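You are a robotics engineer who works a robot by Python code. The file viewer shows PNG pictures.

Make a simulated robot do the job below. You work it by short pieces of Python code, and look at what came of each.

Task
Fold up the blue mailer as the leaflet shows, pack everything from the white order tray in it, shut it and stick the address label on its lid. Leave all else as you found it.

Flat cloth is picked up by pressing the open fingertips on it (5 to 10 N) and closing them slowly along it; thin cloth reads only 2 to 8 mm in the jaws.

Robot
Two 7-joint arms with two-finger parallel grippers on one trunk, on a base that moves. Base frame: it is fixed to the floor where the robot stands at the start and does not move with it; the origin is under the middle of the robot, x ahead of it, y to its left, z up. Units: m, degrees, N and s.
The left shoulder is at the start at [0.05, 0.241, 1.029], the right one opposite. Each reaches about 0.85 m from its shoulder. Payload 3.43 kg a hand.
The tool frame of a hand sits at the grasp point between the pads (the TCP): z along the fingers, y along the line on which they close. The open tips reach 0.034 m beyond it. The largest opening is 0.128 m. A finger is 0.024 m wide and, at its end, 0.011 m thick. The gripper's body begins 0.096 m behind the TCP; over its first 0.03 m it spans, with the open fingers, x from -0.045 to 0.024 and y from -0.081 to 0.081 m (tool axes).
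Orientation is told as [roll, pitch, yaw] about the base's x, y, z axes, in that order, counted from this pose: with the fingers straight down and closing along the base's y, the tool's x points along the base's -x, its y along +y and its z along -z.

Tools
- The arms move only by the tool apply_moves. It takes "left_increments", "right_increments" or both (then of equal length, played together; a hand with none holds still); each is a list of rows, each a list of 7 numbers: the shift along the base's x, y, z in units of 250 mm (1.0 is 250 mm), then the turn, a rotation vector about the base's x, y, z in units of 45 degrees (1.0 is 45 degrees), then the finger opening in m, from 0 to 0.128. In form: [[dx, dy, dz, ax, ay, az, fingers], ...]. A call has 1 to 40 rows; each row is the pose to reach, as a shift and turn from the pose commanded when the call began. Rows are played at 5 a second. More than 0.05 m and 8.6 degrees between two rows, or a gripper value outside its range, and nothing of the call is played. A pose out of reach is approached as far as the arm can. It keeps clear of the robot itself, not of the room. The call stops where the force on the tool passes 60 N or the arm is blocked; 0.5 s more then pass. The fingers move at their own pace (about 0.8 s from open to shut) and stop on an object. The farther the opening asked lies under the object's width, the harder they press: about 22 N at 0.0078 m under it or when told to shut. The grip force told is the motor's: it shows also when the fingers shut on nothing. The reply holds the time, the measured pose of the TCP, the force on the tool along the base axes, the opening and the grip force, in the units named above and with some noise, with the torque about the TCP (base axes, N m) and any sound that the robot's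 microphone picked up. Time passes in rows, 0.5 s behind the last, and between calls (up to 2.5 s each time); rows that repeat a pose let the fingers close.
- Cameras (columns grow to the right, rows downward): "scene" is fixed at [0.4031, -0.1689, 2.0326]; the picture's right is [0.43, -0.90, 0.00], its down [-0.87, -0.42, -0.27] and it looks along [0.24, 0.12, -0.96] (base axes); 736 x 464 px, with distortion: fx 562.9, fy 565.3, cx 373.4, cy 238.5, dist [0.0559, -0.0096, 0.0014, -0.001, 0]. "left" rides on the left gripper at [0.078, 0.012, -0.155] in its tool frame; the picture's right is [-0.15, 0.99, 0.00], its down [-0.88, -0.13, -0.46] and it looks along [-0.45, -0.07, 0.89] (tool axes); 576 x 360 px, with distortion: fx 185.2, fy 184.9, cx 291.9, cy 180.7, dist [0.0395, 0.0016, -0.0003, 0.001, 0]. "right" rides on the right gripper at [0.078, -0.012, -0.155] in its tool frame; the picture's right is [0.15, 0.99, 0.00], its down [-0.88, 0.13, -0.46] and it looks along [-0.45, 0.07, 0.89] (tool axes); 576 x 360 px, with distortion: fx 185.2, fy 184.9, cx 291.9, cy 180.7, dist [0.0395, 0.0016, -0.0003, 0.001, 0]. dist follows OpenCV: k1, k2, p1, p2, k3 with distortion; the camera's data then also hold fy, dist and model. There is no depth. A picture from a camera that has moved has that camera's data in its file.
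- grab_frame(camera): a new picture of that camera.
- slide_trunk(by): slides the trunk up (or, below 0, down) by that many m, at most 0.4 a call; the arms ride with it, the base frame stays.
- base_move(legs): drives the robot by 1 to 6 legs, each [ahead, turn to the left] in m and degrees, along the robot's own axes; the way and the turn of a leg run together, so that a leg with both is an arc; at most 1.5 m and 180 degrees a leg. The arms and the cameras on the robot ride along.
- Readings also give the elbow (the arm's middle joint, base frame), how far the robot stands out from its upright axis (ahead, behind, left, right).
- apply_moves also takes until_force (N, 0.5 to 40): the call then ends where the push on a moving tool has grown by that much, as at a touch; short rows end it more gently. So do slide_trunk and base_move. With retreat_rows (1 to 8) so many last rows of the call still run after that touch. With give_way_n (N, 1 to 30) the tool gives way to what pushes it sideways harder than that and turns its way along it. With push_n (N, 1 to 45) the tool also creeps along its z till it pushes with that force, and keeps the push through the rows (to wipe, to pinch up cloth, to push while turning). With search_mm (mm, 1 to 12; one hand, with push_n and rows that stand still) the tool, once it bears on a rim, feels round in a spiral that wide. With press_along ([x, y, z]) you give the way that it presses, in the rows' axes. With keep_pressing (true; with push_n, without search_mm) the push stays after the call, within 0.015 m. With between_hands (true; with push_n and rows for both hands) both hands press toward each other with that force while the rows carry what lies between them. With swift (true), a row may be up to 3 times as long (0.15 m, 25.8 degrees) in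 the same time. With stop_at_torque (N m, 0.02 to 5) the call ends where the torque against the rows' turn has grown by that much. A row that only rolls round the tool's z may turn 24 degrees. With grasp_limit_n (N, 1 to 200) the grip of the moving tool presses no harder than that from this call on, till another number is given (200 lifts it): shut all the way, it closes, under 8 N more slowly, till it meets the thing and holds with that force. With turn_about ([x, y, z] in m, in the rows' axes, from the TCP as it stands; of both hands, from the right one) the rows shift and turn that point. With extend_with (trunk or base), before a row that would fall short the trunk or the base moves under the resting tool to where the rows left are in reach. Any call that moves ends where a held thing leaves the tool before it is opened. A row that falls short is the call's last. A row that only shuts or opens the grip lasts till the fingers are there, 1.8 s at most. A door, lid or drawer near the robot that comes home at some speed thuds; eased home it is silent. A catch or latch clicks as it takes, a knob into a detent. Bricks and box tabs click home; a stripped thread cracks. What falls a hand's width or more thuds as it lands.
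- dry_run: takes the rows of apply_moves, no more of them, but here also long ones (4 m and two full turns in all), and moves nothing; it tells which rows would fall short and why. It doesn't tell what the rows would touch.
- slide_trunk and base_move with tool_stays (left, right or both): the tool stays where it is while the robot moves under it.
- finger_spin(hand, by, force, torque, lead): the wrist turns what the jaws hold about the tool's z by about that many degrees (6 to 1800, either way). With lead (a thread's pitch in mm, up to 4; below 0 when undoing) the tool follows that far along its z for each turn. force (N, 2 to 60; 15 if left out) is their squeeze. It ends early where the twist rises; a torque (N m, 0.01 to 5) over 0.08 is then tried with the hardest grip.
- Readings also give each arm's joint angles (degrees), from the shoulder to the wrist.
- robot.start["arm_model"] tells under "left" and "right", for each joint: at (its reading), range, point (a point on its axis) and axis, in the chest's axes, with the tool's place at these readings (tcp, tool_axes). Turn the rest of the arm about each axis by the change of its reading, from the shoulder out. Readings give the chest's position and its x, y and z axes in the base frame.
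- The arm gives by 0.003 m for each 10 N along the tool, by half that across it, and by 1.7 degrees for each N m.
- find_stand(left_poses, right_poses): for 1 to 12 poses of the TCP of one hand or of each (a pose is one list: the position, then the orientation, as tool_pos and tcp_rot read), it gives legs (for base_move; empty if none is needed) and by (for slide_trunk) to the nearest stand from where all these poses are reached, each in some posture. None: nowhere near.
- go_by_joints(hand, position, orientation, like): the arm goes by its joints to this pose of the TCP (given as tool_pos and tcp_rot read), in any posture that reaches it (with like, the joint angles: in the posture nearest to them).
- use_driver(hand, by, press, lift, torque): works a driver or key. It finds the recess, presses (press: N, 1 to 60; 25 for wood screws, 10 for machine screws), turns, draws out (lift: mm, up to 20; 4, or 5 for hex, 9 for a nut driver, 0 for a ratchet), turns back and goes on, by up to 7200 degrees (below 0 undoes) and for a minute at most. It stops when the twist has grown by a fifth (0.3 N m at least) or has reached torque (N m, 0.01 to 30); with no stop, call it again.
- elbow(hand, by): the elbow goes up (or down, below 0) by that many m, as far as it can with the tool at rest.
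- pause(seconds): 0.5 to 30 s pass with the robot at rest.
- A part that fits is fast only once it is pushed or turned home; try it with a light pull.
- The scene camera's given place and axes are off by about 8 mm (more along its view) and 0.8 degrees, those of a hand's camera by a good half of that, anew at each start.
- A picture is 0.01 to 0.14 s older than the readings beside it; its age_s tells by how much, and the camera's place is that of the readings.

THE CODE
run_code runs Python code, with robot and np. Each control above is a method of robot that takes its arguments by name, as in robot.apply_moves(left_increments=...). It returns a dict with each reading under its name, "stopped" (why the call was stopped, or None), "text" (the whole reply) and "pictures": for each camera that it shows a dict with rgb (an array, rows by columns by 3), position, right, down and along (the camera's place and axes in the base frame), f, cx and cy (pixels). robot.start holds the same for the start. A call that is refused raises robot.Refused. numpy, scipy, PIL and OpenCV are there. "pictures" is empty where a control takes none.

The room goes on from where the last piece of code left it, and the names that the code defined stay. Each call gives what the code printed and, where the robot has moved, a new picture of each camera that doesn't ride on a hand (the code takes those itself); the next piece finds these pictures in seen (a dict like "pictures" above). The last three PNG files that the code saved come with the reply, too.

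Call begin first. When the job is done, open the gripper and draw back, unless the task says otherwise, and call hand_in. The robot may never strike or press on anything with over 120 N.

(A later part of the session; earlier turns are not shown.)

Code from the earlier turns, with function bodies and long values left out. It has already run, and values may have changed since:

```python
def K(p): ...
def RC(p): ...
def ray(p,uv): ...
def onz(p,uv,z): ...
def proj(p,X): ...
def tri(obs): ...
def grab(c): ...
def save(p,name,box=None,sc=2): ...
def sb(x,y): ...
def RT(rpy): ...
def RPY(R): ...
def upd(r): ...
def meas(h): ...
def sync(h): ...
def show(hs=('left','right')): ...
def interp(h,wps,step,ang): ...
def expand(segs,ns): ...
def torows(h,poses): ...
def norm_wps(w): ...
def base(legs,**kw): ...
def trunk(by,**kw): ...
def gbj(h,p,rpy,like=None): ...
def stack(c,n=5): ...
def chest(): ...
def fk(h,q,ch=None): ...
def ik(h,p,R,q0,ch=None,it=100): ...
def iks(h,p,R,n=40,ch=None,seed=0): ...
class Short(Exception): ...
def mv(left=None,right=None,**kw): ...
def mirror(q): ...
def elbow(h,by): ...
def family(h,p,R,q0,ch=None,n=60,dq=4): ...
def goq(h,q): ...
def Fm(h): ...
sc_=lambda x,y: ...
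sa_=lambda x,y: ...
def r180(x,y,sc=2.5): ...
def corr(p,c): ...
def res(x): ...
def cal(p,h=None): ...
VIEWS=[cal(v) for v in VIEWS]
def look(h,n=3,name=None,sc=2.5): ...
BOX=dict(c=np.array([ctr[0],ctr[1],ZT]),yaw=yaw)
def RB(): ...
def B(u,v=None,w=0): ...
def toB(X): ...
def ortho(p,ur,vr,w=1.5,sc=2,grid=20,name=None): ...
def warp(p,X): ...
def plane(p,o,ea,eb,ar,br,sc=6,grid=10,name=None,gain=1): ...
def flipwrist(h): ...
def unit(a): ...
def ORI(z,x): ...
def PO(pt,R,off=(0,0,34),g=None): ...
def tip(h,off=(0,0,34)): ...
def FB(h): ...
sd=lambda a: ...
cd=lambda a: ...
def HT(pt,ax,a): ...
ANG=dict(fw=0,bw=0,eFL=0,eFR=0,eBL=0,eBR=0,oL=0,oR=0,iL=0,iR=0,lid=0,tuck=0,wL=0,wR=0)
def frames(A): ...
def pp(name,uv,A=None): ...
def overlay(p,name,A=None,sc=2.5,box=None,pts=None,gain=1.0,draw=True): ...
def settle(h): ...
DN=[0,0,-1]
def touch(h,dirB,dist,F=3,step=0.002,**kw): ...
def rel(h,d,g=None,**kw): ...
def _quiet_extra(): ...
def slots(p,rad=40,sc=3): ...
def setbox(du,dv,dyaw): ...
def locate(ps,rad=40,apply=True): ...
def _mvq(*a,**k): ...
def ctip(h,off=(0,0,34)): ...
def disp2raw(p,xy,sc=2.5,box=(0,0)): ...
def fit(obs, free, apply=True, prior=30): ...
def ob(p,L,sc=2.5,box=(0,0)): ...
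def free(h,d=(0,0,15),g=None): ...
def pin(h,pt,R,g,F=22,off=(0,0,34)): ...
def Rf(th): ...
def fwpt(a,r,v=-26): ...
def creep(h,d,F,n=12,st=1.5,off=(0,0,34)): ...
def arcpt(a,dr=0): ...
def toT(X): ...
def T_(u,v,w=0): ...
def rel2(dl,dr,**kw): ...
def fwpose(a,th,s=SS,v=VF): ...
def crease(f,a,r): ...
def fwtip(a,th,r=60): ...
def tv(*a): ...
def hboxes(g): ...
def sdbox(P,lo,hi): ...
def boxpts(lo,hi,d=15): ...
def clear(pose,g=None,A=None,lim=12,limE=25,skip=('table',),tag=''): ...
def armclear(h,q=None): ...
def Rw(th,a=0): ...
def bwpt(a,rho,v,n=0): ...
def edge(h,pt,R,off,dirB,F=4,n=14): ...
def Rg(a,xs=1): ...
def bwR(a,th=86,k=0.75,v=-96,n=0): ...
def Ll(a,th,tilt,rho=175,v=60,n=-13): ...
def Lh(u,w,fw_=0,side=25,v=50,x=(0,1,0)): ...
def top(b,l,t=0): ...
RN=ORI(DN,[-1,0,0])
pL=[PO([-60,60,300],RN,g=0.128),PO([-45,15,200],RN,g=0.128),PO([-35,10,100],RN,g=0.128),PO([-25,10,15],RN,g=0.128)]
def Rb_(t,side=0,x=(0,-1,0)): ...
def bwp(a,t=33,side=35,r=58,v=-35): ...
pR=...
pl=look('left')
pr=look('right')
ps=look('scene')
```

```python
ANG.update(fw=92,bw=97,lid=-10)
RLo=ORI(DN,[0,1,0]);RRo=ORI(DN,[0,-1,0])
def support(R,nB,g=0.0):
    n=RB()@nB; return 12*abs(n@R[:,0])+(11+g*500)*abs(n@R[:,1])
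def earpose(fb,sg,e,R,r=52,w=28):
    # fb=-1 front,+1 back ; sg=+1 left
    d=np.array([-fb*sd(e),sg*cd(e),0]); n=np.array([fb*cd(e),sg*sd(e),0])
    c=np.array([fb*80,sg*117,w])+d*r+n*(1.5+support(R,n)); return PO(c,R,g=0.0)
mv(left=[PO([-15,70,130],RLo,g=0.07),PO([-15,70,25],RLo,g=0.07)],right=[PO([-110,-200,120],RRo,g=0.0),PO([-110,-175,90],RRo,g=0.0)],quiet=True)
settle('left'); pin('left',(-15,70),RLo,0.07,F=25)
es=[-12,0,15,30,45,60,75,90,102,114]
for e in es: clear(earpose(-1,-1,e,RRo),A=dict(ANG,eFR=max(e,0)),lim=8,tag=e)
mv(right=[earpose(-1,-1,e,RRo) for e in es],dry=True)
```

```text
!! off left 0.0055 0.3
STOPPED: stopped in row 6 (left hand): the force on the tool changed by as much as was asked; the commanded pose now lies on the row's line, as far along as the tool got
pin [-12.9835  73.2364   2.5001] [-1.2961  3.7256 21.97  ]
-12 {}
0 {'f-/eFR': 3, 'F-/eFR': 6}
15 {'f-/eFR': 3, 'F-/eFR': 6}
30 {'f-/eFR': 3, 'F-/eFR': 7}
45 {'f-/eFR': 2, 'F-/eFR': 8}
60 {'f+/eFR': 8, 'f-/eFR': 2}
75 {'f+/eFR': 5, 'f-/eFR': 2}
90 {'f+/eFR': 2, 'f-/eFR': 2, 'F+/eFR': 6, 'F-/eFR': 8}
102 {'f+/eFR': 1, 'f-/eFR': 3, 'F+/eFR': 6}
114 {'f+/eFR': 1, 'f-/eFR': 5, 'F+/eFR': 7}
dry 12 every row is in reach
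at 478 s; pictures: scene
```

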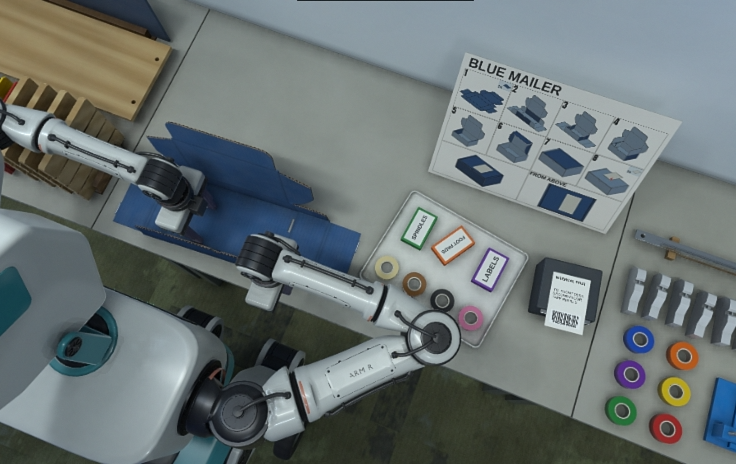

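```python
mv(right=[earpose(-1,-1,-12,RRo)],quiet=True); settle('right')
for grp in([0,15,30],[45,60,75],[90,102,114]):
    mv(right=[earpose(-1,-1,e,RRo) for e in grp],step=0.006,hold=3,quiet=True); print(grp[-1],tip('right'),FB('right'))
pr=look('right'); overlay(pr,'a.png',dict(ANG,eFR=114),gain=1.4)
robot.pause(seconds=2)
mv(right=[earpose(-1,-1,e,RRo) for e in(100,85,70,55)],step=0.008,hold=1,quiet=True)
mv(right=[PO([-20,-190,100],ORI([0,0.2,-1],[0,-1,0]),g=0.1)],hold=3,quiet=True)
pr=look('right'); overlay(pr,'b.png',dict(ANG,eFR=88),gain=1.4)
```

```text
30 [ -71.3272 -170.0738   25.4013] [-3.529  -0.3239  0.28  ]
75 [ -34.9452 -146.2885   26.7007] [-3.4956 -3.1155  2.13  ]
114 [ -26.7103 -110.5514   25.9001] [ 0.0367 -1.4693  0.08  ]
view 74 right
!! off right 0.0044 0.3
view 75 right
at 494 s; pictures: scene, a.png, b.png
```

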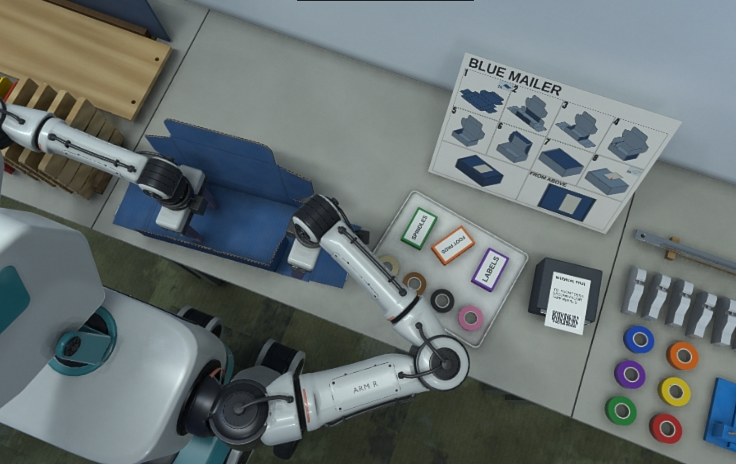

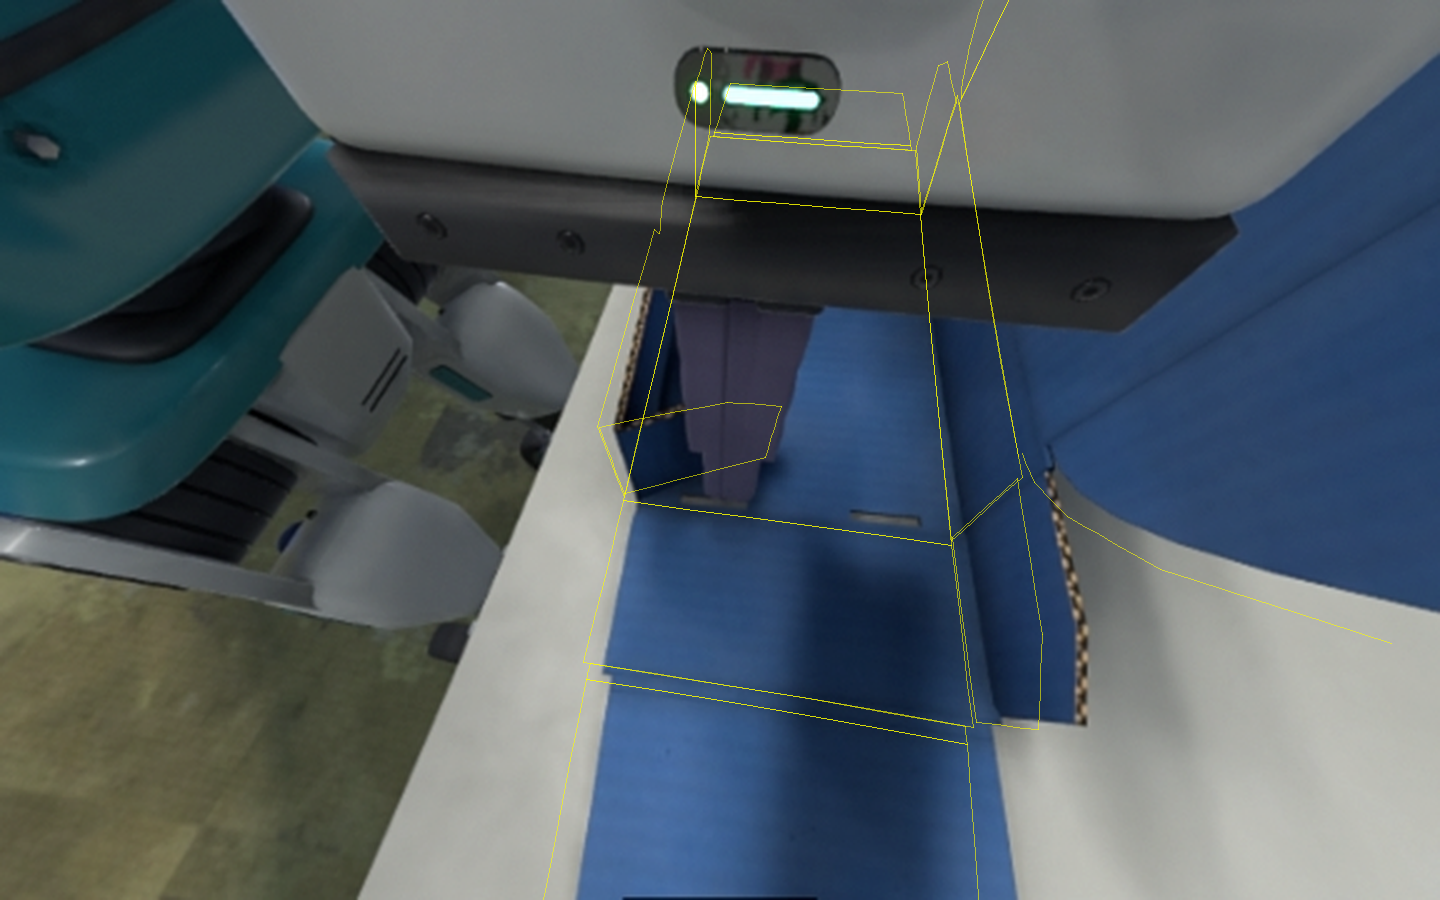

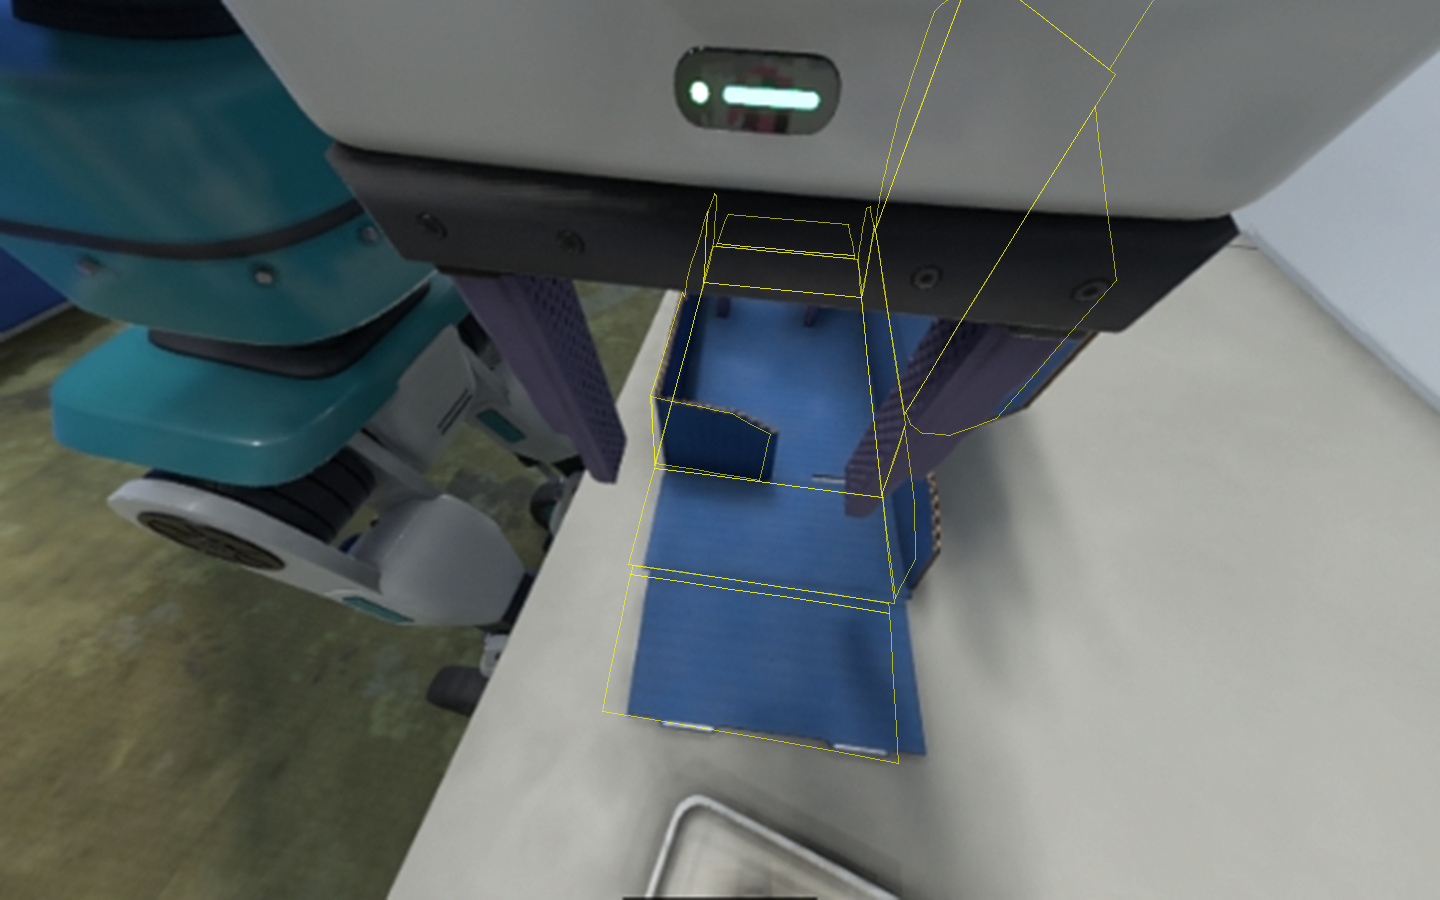

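```python
ANG.update(eFR=88)
free('left',(0,0,85)); pl=look('left'); pr=look('right'); ps=look('scene'); locate([pl,pr,ps])
RN=ORI(DN,[-1,0,0])
mv(left=[PO([-25,30,100],RN,g=0.128)],quiet=True); pl=look('left'); locate([pl,ps]); RN=ORI(DN,[-1,0,0])
mv(left=[PO([-20,15,20],RN)],quiet=True); settle('left'); pin('left',(-20,15),RN,0.128,F=30)
Rs=ORI([0,sd(40),-cd(40)],[0,-1,0])
def earpose2(fb,sg,e,R,r=54,w=34):
    d=np.array([-fb*sd(e),sg*cd(e),0]); n=np.array([fb*cd(e),sg*sd(e),0])
    c=np.array([fb*80,sg*117,w])+d*r+n*(1.5+support(R,n)); return PO(c,R,g=0.0)
pe=[PO([20,-260,90],Rs,g=0.0),PO([115,-240,60],Rs,g=0.0)]+[earpose2(1,-1,e,Rs) for e in es]
for x,e in zip(pe,[0,0]+es): clear(x,A=dict(ANG,bw=92,lid=-8,eBR=max(e,0)),lim=10,tag=e)
mv(right=pe,dry=True); overlay(pr,'a.png',gain=1.4)
```

```text
!! off left 0.0095 0.2
view 76 left
view 77 right
view 78 scene
[([-42.0, 114.5], [1.2, -0.7]), ([42.0, 114.5], [0.4, 2.4]), ([42.0, 114.5], [45.6, 37.1]), ([-42.0, -114.5], [14.6, 12.0])]
box [0.6203 0.3008 0.8   ] 9.15 moved 16.6 12.7 1.18
view 79 left
[([-42.0, 114.5], [-14.0, -11.7]), ([42.0, 114.5], [-15.2, -10.2]), ([-42.0, -114.5], [-11.0, -10.9]), ([-42.0, -114.5], [-4.6, 0.2])]
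box [0.6104 0.2915 0.8   ] 10.57 moved -11.2 -7.6 1.42
STOPPED: stopped in row 7 (left hand): the force on the tool changed by as much as was asked; the commanded pose now lies on the row's line, as far along as the tool got
pin [-20.0389  16.107    2.6001] [-1.7813  3.374  25.38  ]
-12 {}
0 {'f+/eBR': 2}
15 {'f+/eBR': 3}
30 {'f+/eBR': 3}
45 {'f+/eBR': 3}
60 {'f+/eBR': 3, 'f-/eBR': 8}
75 {'f+/eBR': 2, 'f-/eBR': 5}
90 {'f+/eBR': 2, 'f-/eBR': 2, 'body/wR': 3}
102 {'f+/eBR': 4, 'f-/eBR': 1, 'body/wR': -4}
114 {'f+/eBR': 6, 'f-/eBR': 2, 'body/wR': -8}
dry 21 every row is in reach
at 508 s; pictures: scene, a.png
```

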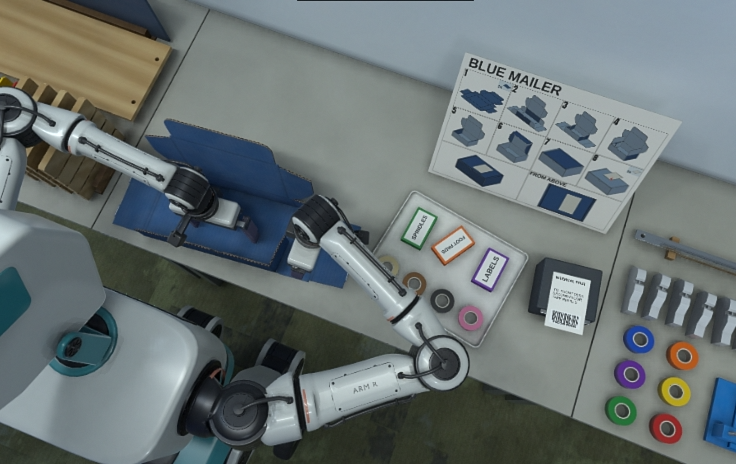

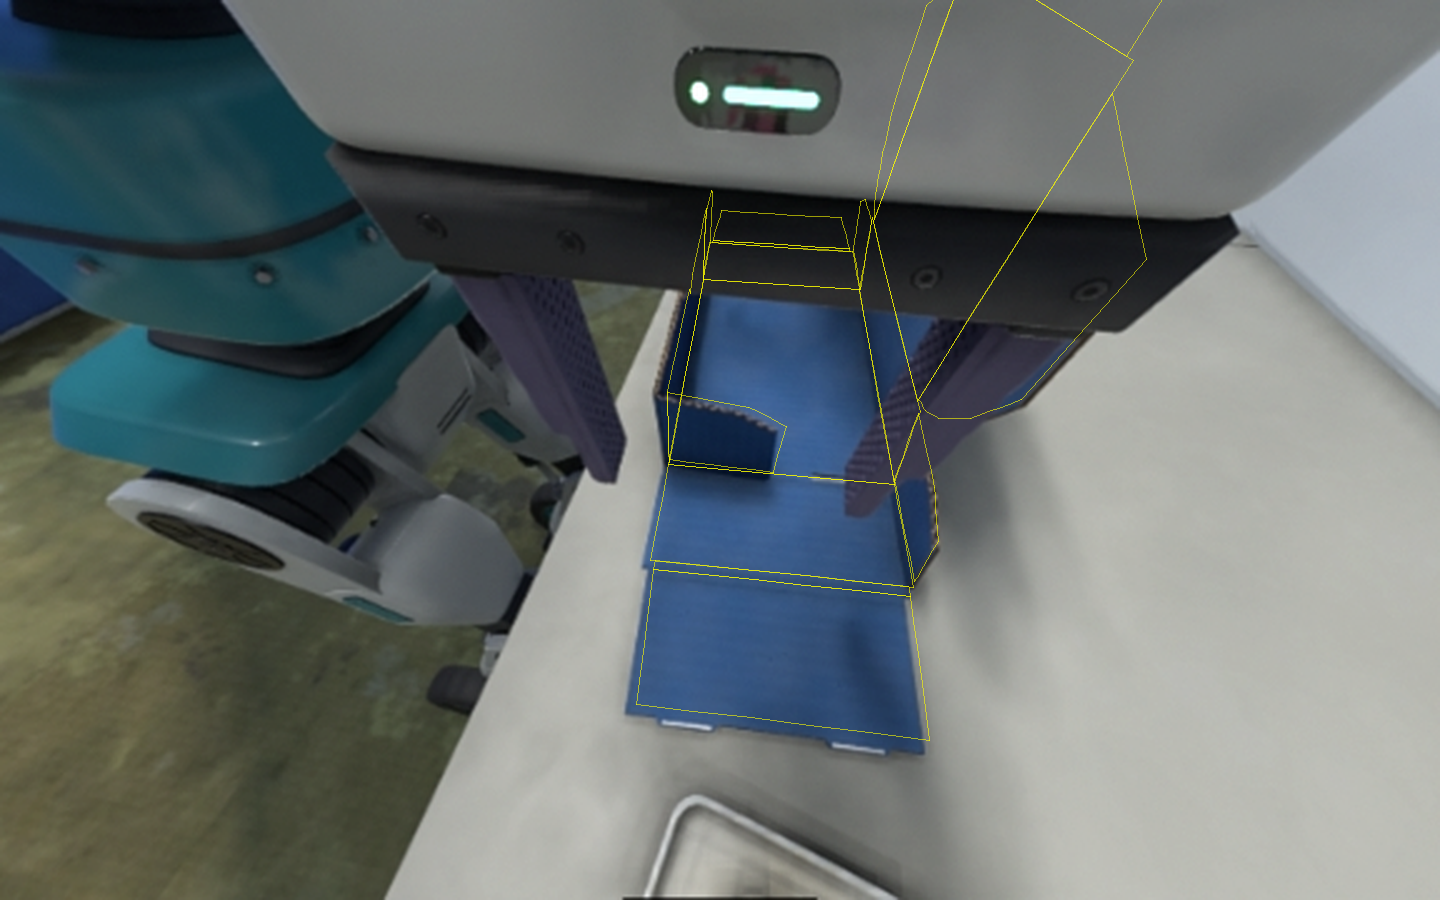

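```python
def slotobs(p,rad=15): return [(p,'base',tuple(a),proj(p,B(b[0],b[1],1))) for a,b in slots(p,rad)]
o=ob(VIEWS[77],[('iR',(-73,-272),(625,713)),('iR',(73,-272),(926,754)),('oR',(-80,-194),(643,567))])+slotobs(VIEWS[76])+slotobs(VIEWS[79])
fit(o,['u','v','y'])
fit(ob(VIEWS[77],[('fw',(-152,-118),(657,397)),('eFR',(-134,-192),(778,432)),('eBR',(134,-192),(938,553))]),['fw','eFR','bw'])
def Rs(t): return ORI([0,sd(t),-cd(t)],[0,-1,0])
pe=[PO([20,-260,90],Rs(40),g=0.0),PO([115,-240,60],Rs(40),g=0.0)]+[earpose2(1,-1,e,Rs(40+max(0,e-45)*0.25),w=36) for e in es]
for x,e in zip(pe,[0,0]+es): clear(x,A=dict(ANG,bw=92,lid=-8,eBR=max(e,0)),lim=10,tag=e)
mv(right=pe,dry=True)
```

```text
{} [-1.2 -4.3 -0.5] res [[-0.9, 0.5], [0.9, 0.9], [-0.5, 0.9], [-0.5, 0.4], [0.0, 0.4], [-0.7, 0.0], [-0.7, 0.8], [-1.0, 0.5]]
box [0.6101 0.287  0.8   ] 10.03 moved -1.2 -4.3 -0.54
{'fw': np.float64(89.5), 'eFR': np.float64(84.9), 'bw': np.float64(94.7)} [0. 0. 0.] res [[0.0, 1.0], [-0.2, -0.0], [-0.1, 1.2]]
-12 {}
0 {'f+/eBR': 3}
15 {'f+/eBR': 3}
30 {'f+/eBR': 3}
45 {'f+/eBR': 3}
60 {'f+/eBR': 4, 'f-/eBR': 8}
75 {'f+/eBR': 2, 'f-/eBR': 5}
90 {'cam/tray': 24, 'f+/eBR': 2, 'f-/eBR': 2}
102 {'cam/tray': 13, 'f+/eBR': 4, 'f-/eBR': 2}
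114 {'cam/tray': 3, 'f+/eBR': 5, 'f-/eBR': 1}
dry 21 every row is in reach
at 508 s; pictures: scene
```

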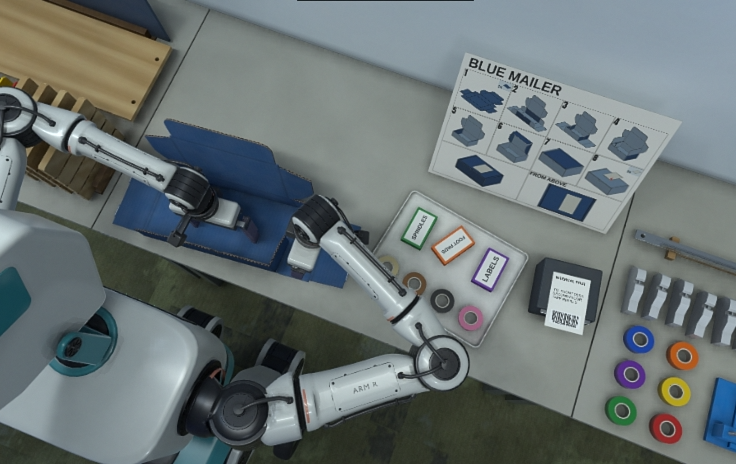

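```python
def Rs(t,f=0): return ORI([sd(f),sd(t),-cd(t)],[0,-1,0])
def eb(e): return earpose2(1,-1,e,Rs(42,max(0,e-50)*0.25),w=36)
pe=[PO([20,-260,90],Rs(40),g=0.0),PO([115,-240,60],Rs(40),g=0.0)]
bad=[clear(eb(e),A=dict(ANG,bw=92,lid=-8,eBR=max(e,0)),lim=10,tag=e) for e in es[5:]]
mv(right=pe+[eb(-12)],quiet=True); settle('right')
for grp in([0,15,30],[45,60,75],[90,102,116]):
    mv(right=[eb(e) for e in grp],step=0.006,hold=3,quiet=True); print(grp[-1],tip('right'),FB('right'))
pr=look('right'); overlay(pr,'a.png',dict(ANG,eBR=116,bw=90),gain=1.4)
robot.pause(seconds=2)
mv(right=[eb(e) for e in(100,85,70,60)],step=0.008,hold=1,quiet=True)
mv(right=[PO([0,-200,100],ORI([0,0.25,-1],[0,-1,0]),g=0.128)],hold=3,quiet=True)
pr=look('right'); overlay(pr,'b.png',dict(ANG,eBR=88,bw=90),gain=1.4)
```

```text
60 {'f+/eBR': 4, 'f-/eBR': 8}
75 {'f+/eBR': 3, 'f-/eBR': 5}
90 {'f+/eBR': 2, 'f-/eBR': 2}
102 {'f+/eBR': 4, 'f-/eBR': 2}
114 {'f+/eBR': 6, 'f-/eBR': 1}
30 [  67.5757 -172.5523   35.934 ] [ 6.3774 -1.3207 -2.64  ]
75 [  35.3668 -150.7148   38.0641] [  7.1065 -13.3921   5.72  ]
!! off right 0.0194 3.1
116 [  37.093  -121.9794   40.9691] [ 15.6938 -31.159    7.58  ]
view 80 right
view 81 right
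at 528 s; pictures: scene, a.png, b.png
```

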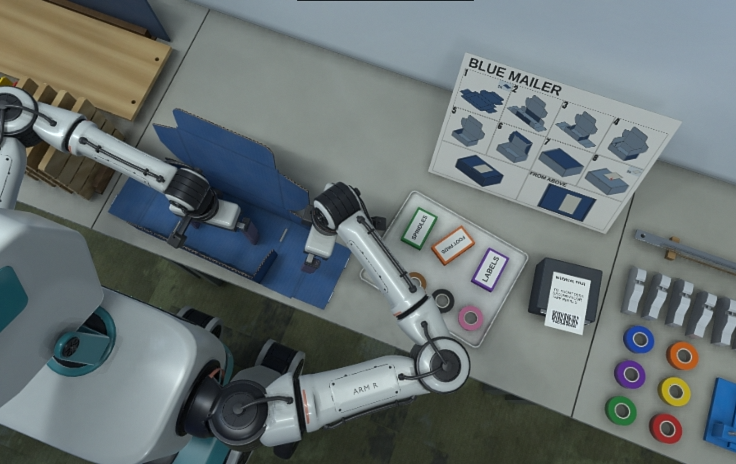

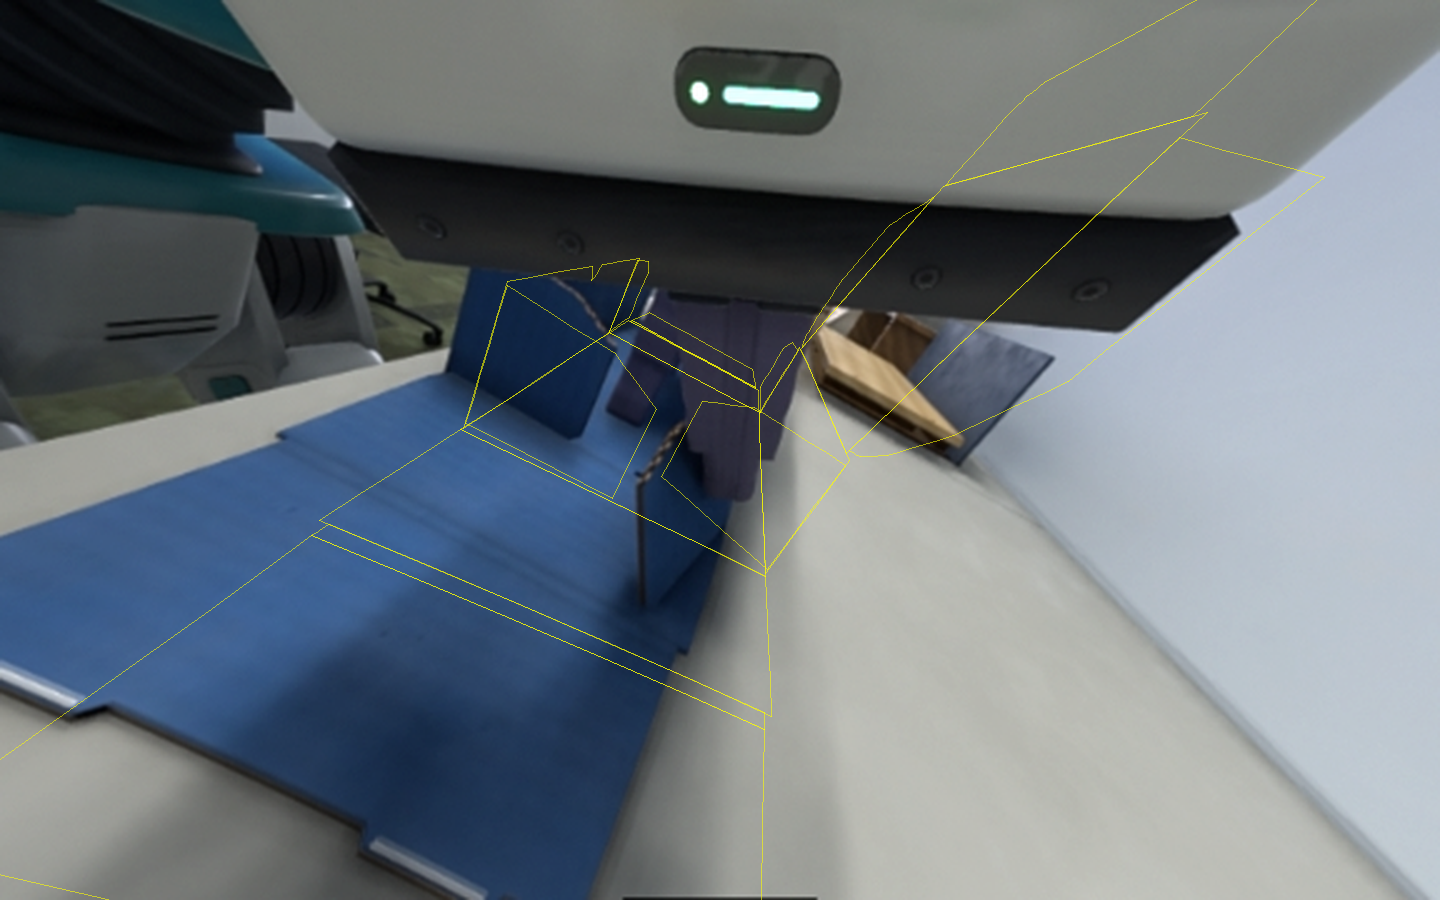

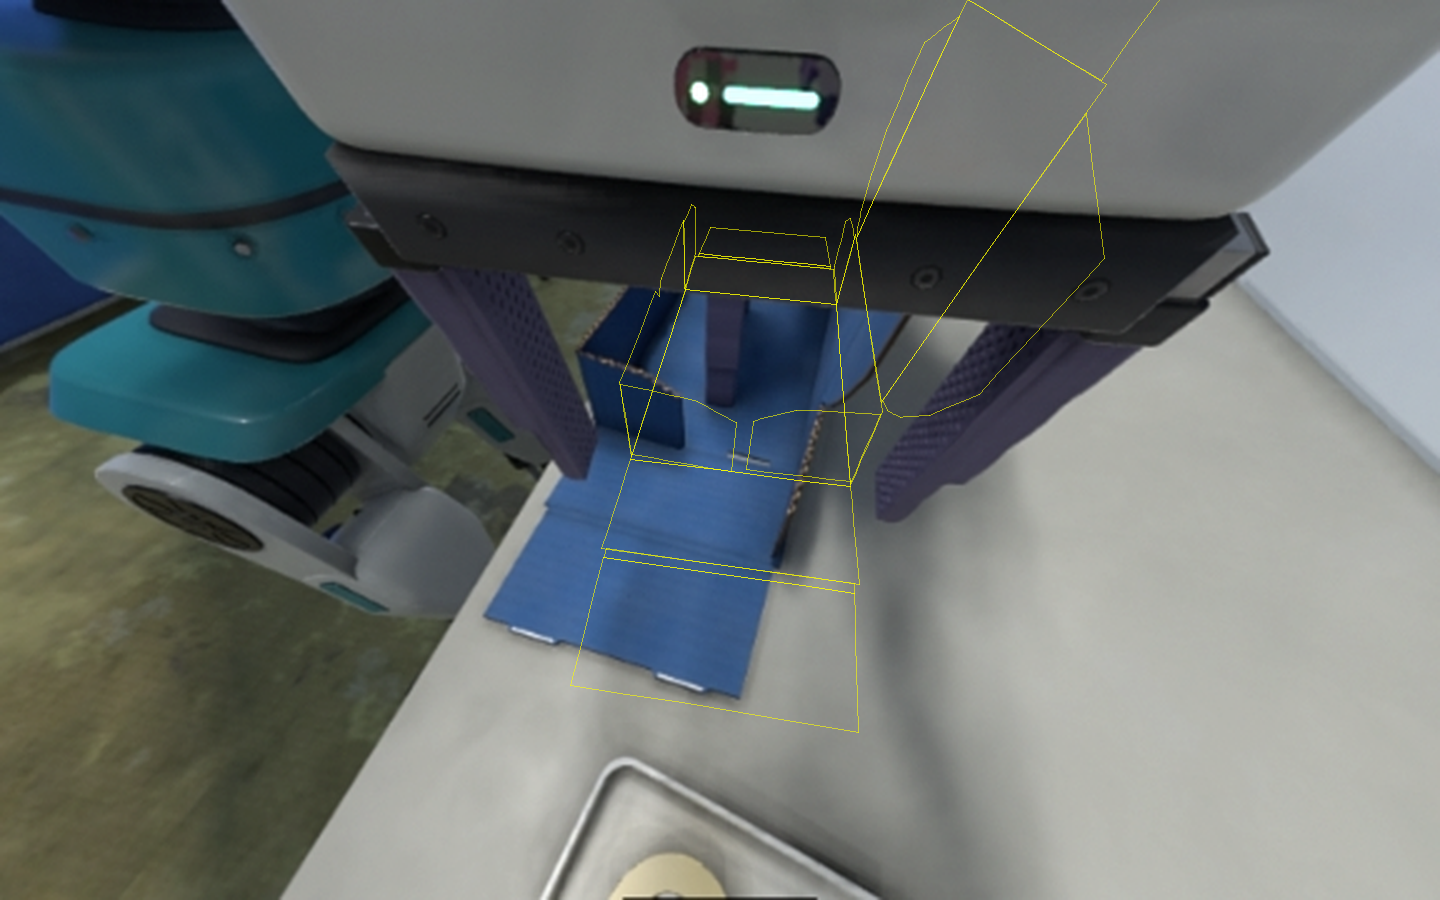

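```python
free('left',(0,0,90)); settle('right')
pl=look('left',name='a.png'); pr=look('right',name='b.png'); ps=look('scene'); save(ps,'c.png',box=(90,90,390,330),sc=4.5)
```

```text
!! off left 0.0136 0.2
view 82 left
view 83 right
view 84 scene
at 534 s; pictures: scene, a.png, b.png, c.png
```

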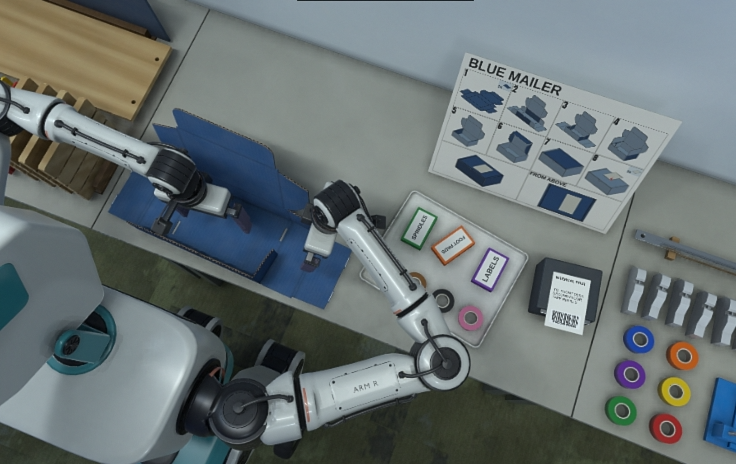

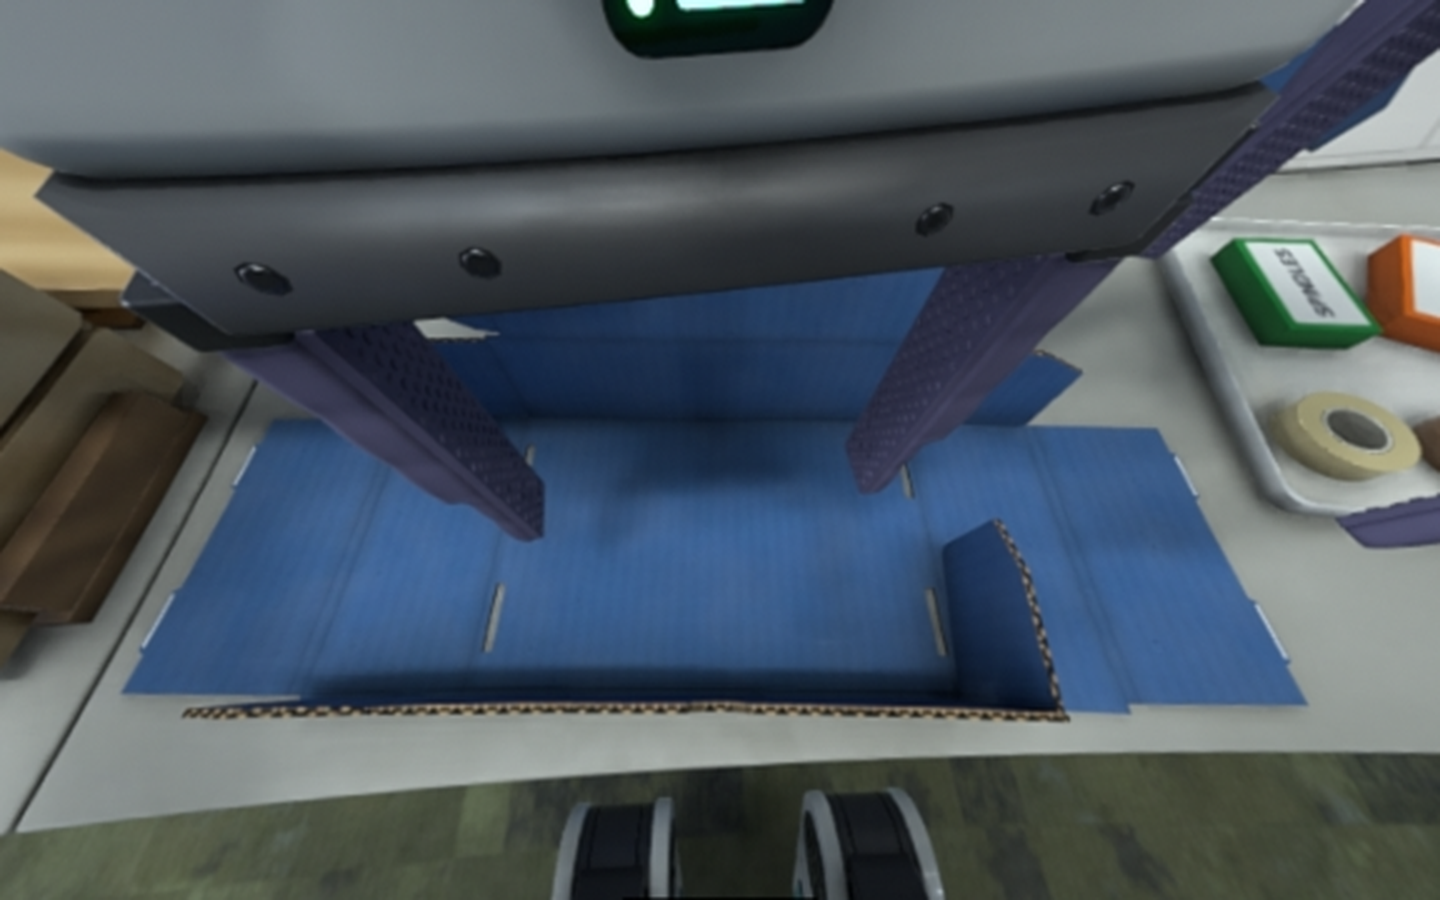

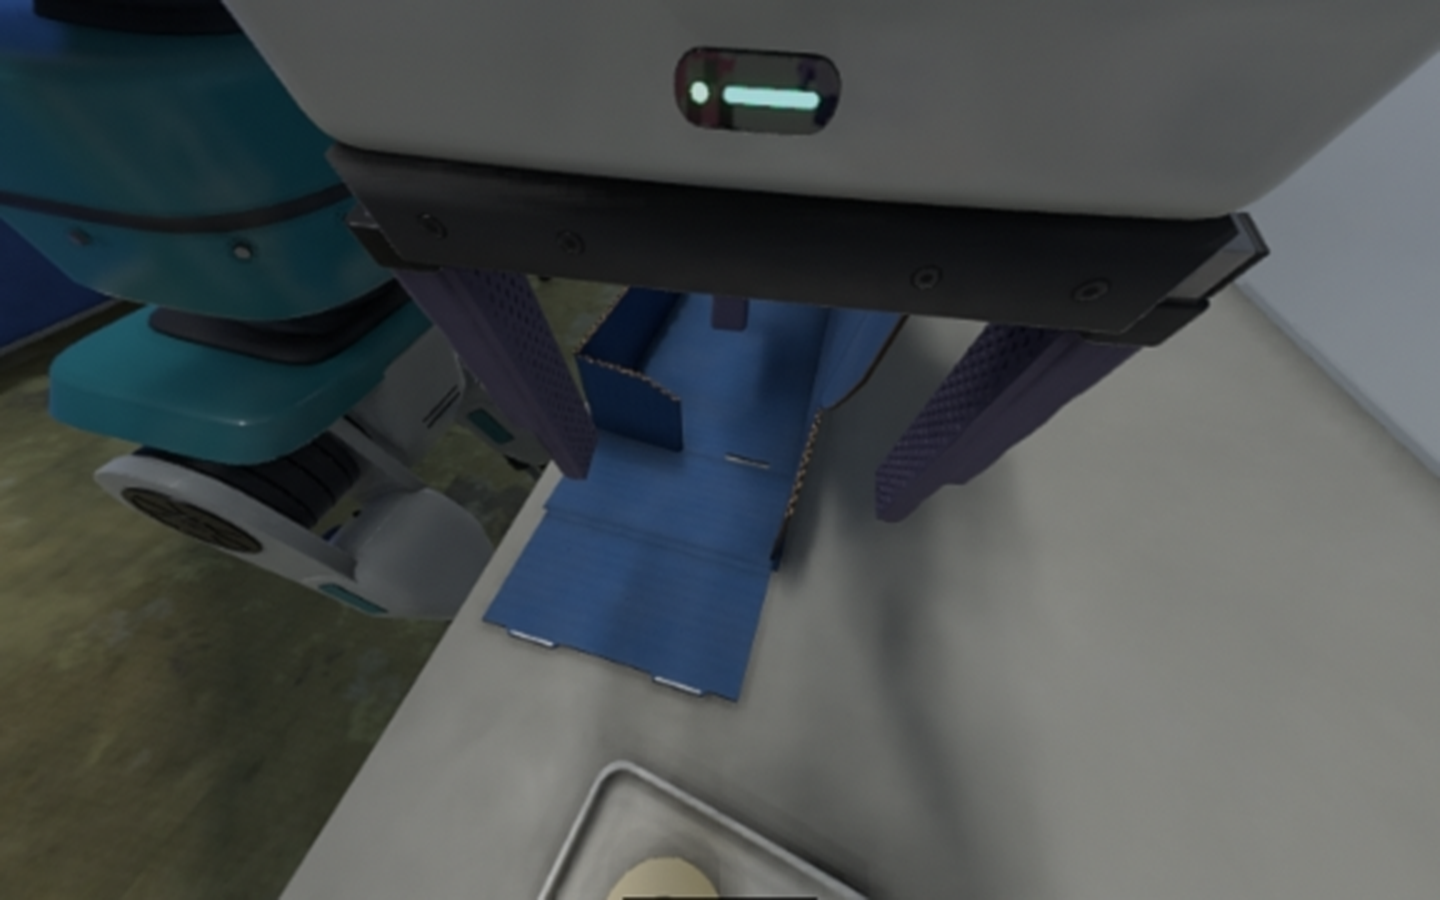

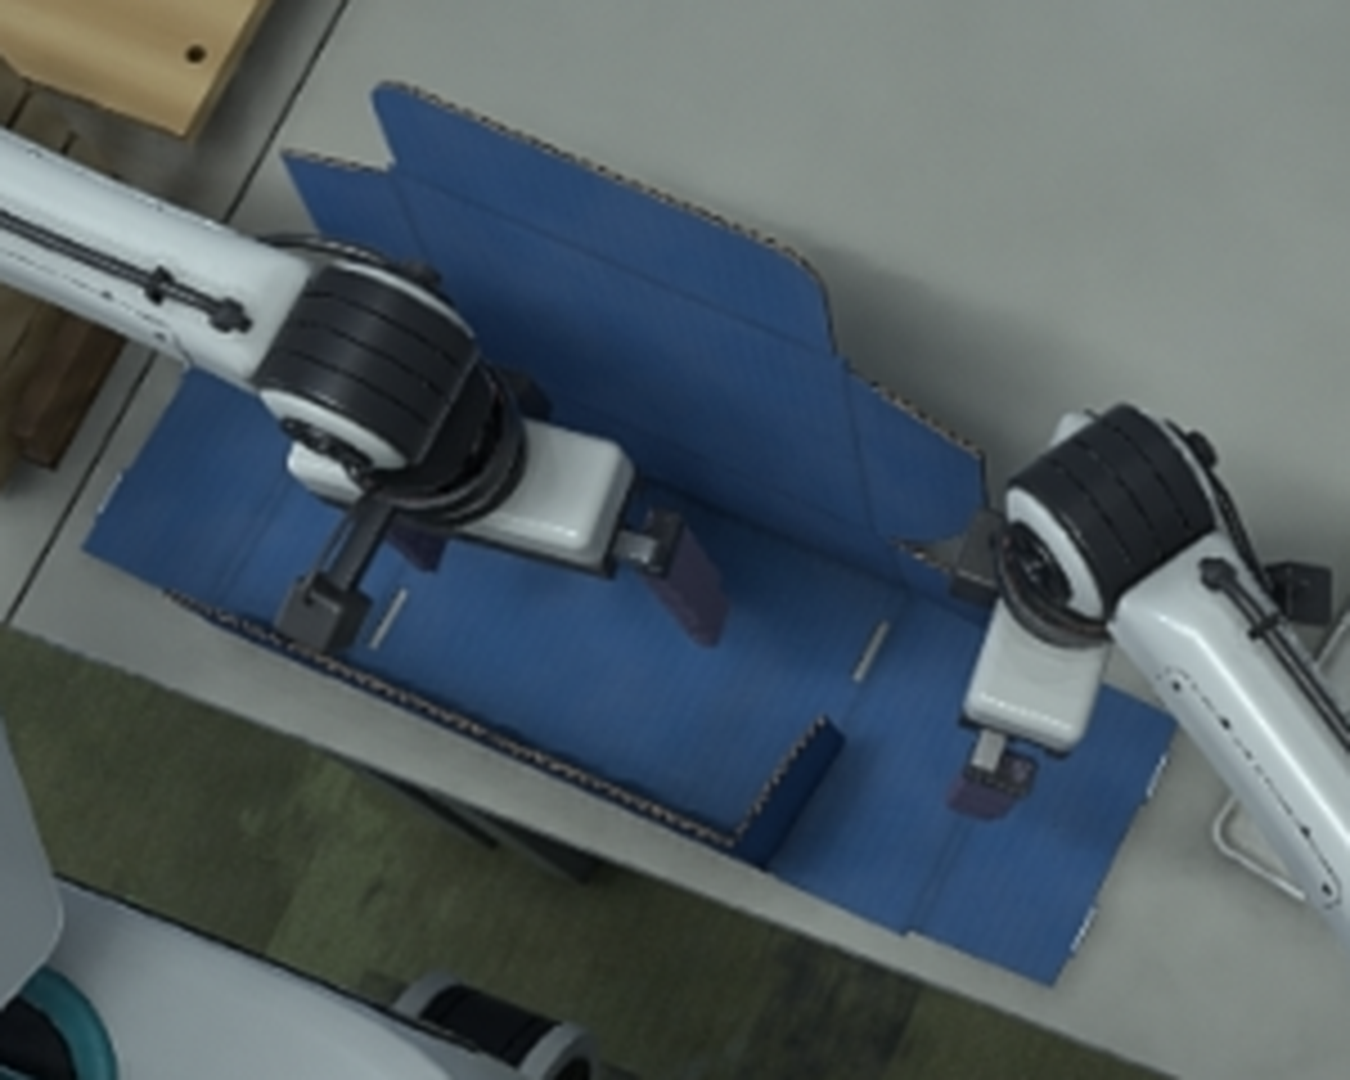

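```python
fit(ob(VIEWS[82],[('iL',(-73,272),(123,693)),('iL',(73,272),(273,420)),('iR',(-73,-272),(1307,704)),('iR',(73,-272),(1158,429)),('base',(-42,114.5),(494,618)),('base',(-42,-114.5),(936,622))])+ob(VIEWS[83],[('iR',(-73,-272),(482,620)),('iR',(73,-272),(738,702))]),['u','v','y'])
fit(ob(VIEWS[82],[('fw',(-152,-118),(1066,718)),('eFL',(-134,192),(184,714)),('eFR',(-134,-192),(998,521)),('eBR',(134,-192),(1080,371)),('bw',(153,118),(495,337))])+ob(VIEWS[83],[('bw',(153,-118),(820,412)),('eFR',(-134,-192),(681,402))])+ob(VIEWS[84],[('wL',(278,174),(284,153)),('wR',(278,-174),(984,455))],4.5,(90,90)),['fw','eFR','eFL','bw','eBR','lid'])
print(toT(BOX['c']))
RN=ORI(DN,[-1,0,0])
mv(left=[PO([-15,10,90],RN),PO([-15,10,20],RN)],quiet=True); settle('left'); pin('left',(-15,10),RN,0.128,F=30)
def eb(e): return earpose2(1,-1,e,Rs(40,-8+e*0.2),r=56,w=14+max(0,min(e,70))*0.15)
for e in es: clear(eb(e),A=dict(ANG,bw=90,eBR=max(e,0)),lim=10,tag=e)
pe=[PO([20,-260,90],Rs(40),g=0.0),PO([115,-240,60],Rs(40),g=0.0)]
mv(right=pe+[eb(e) for e in es],dry=True)
```

```text
{} [-17.7  13.   -8.2] res [[-2.2, -0.9], [-2.0, -1.5], [1.9, -1.5], [1.6, -1.8], [-0.7, -0.2], [-0.2, -0.5], [-2.0, 0.0], [-0.2, 0.6]]
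box [0.5904 0.2968 0.8   ] 1.85 moved -17.7 13.0 -8.18
{'fw': np.float64(89.9), 'eFR': np.float64(83.2), 'eFL': np.float64(-0.5), 'bw': np.float64(87.2), 'eBR': np.float64(2.2), 'lid': np.float64(-6.6)} [0. 0. 0.] res [[-0.8, -0.4], [-2.1, -1.1], [0.6, -0.9], [0.4, -0.2], [3.3, -0.0], [-1.6, 2.6], [-0.2, -1.3], [-0.9, -0.5], [0.2, -0.0]]
[-128.7726   10.1133    0.    ]
STOPPED: stopped in row 7 (left hand): the force on the tool changed by as much as was asked; the commanded pose now lies on the row's line, as far along as the tool got
pin [-17.7753  10.6056   3.1001] [-2.0435  3.6478 25.42  ]
-12 {}
0 {'f+/eBR': 2, 'F+/eBR': 6, 'f+/oR': 8}
15 {'f+/eBR': 2, 'f+/oR': 8, 'f-/oR': 7}
30 {'f+/eBR': 2, 'f+/oR': 10, 'f-/oR': 9}
45 {'f+/eBR': 3, 'f-/eBR': 9}
60 {'f+/eBR': 3, 'f-/eBR': 8}
75 {'f+/eBR': 3, 'f-/eBR': 4}
90 {'f+/eBR': 2, 'f-/eBR': 2}
102 {'f+/eFR': 9, 'f+/eBR': 4, 'f-/eBR': 2}
114 {'f+/eFR': 7, 'F+/eFR': 4, 'f+/eBR': 6, 'f-/eBR': 3}
dry 20 every row is in reach
at 543 s; pictures: scene
```

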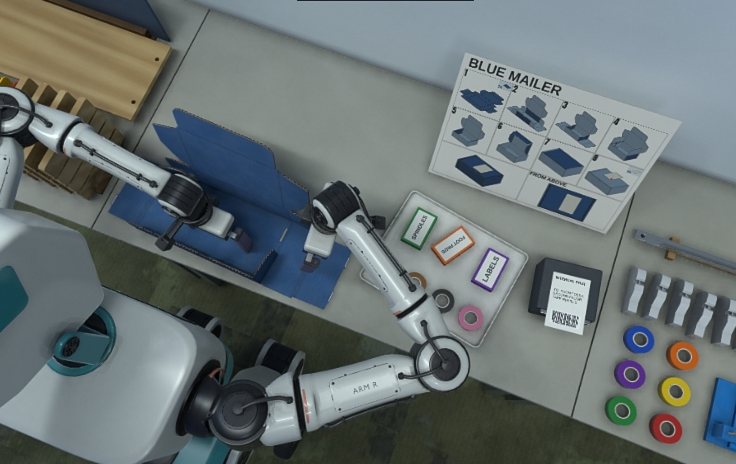

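```python
def guarded(h,poses,Fmax,labels=None,step=0.006,hold=2):
    for i,x in enumerate(poses):
        mv(**{h:[x]},step=step,hold=hold,quiet=True); f=FB(h); print(labels[i] if labels is not None else i,tip(h).round(1),f.round(1))
        if np.linalg.norm(f)>Fmax: print('GUARD'); return False
    return True
mv(right=pe+[eb(-14)],quiet=True); settle('right')
E=[-5,0,5,10,16,23,30,38,46]
ok=guarded('right',[eb(e) for e in E],5,E)
pr=look('right'); overlay(pr,'a.png',dict(ANG,eBR=46,bw=90),gain=1.4)
```

```text
-5 [ 100.9 -171.6   12.5] [-0.2  0.2  0.2]
0 [  96.  -172.9   11.6] [ 0.  -0.4 -0.2]
5 [  89.8 -173.3   13.3] [0.1 0.1 0.1]
10 [  83.5 -173.2   13.8] [0.1 0.1 0.2]
16 [  78.  -174.5   15.1] [0.1 0.6 0. ]
23 [  71.2 -175.4   16.3] [ 1.   0.2 -0.4]
30 [  67.  -172.5   17.8] [ 0.8 -0.8 -0.3]
38 [  59.4 -171.    18.7] [ 1.6  0.1 -0.7]
46 [  51.5 -167.3   19.2] [ 1.8 -0.3  0.1]
view 85 right
at 556 s; pictures: scene, a.png
```

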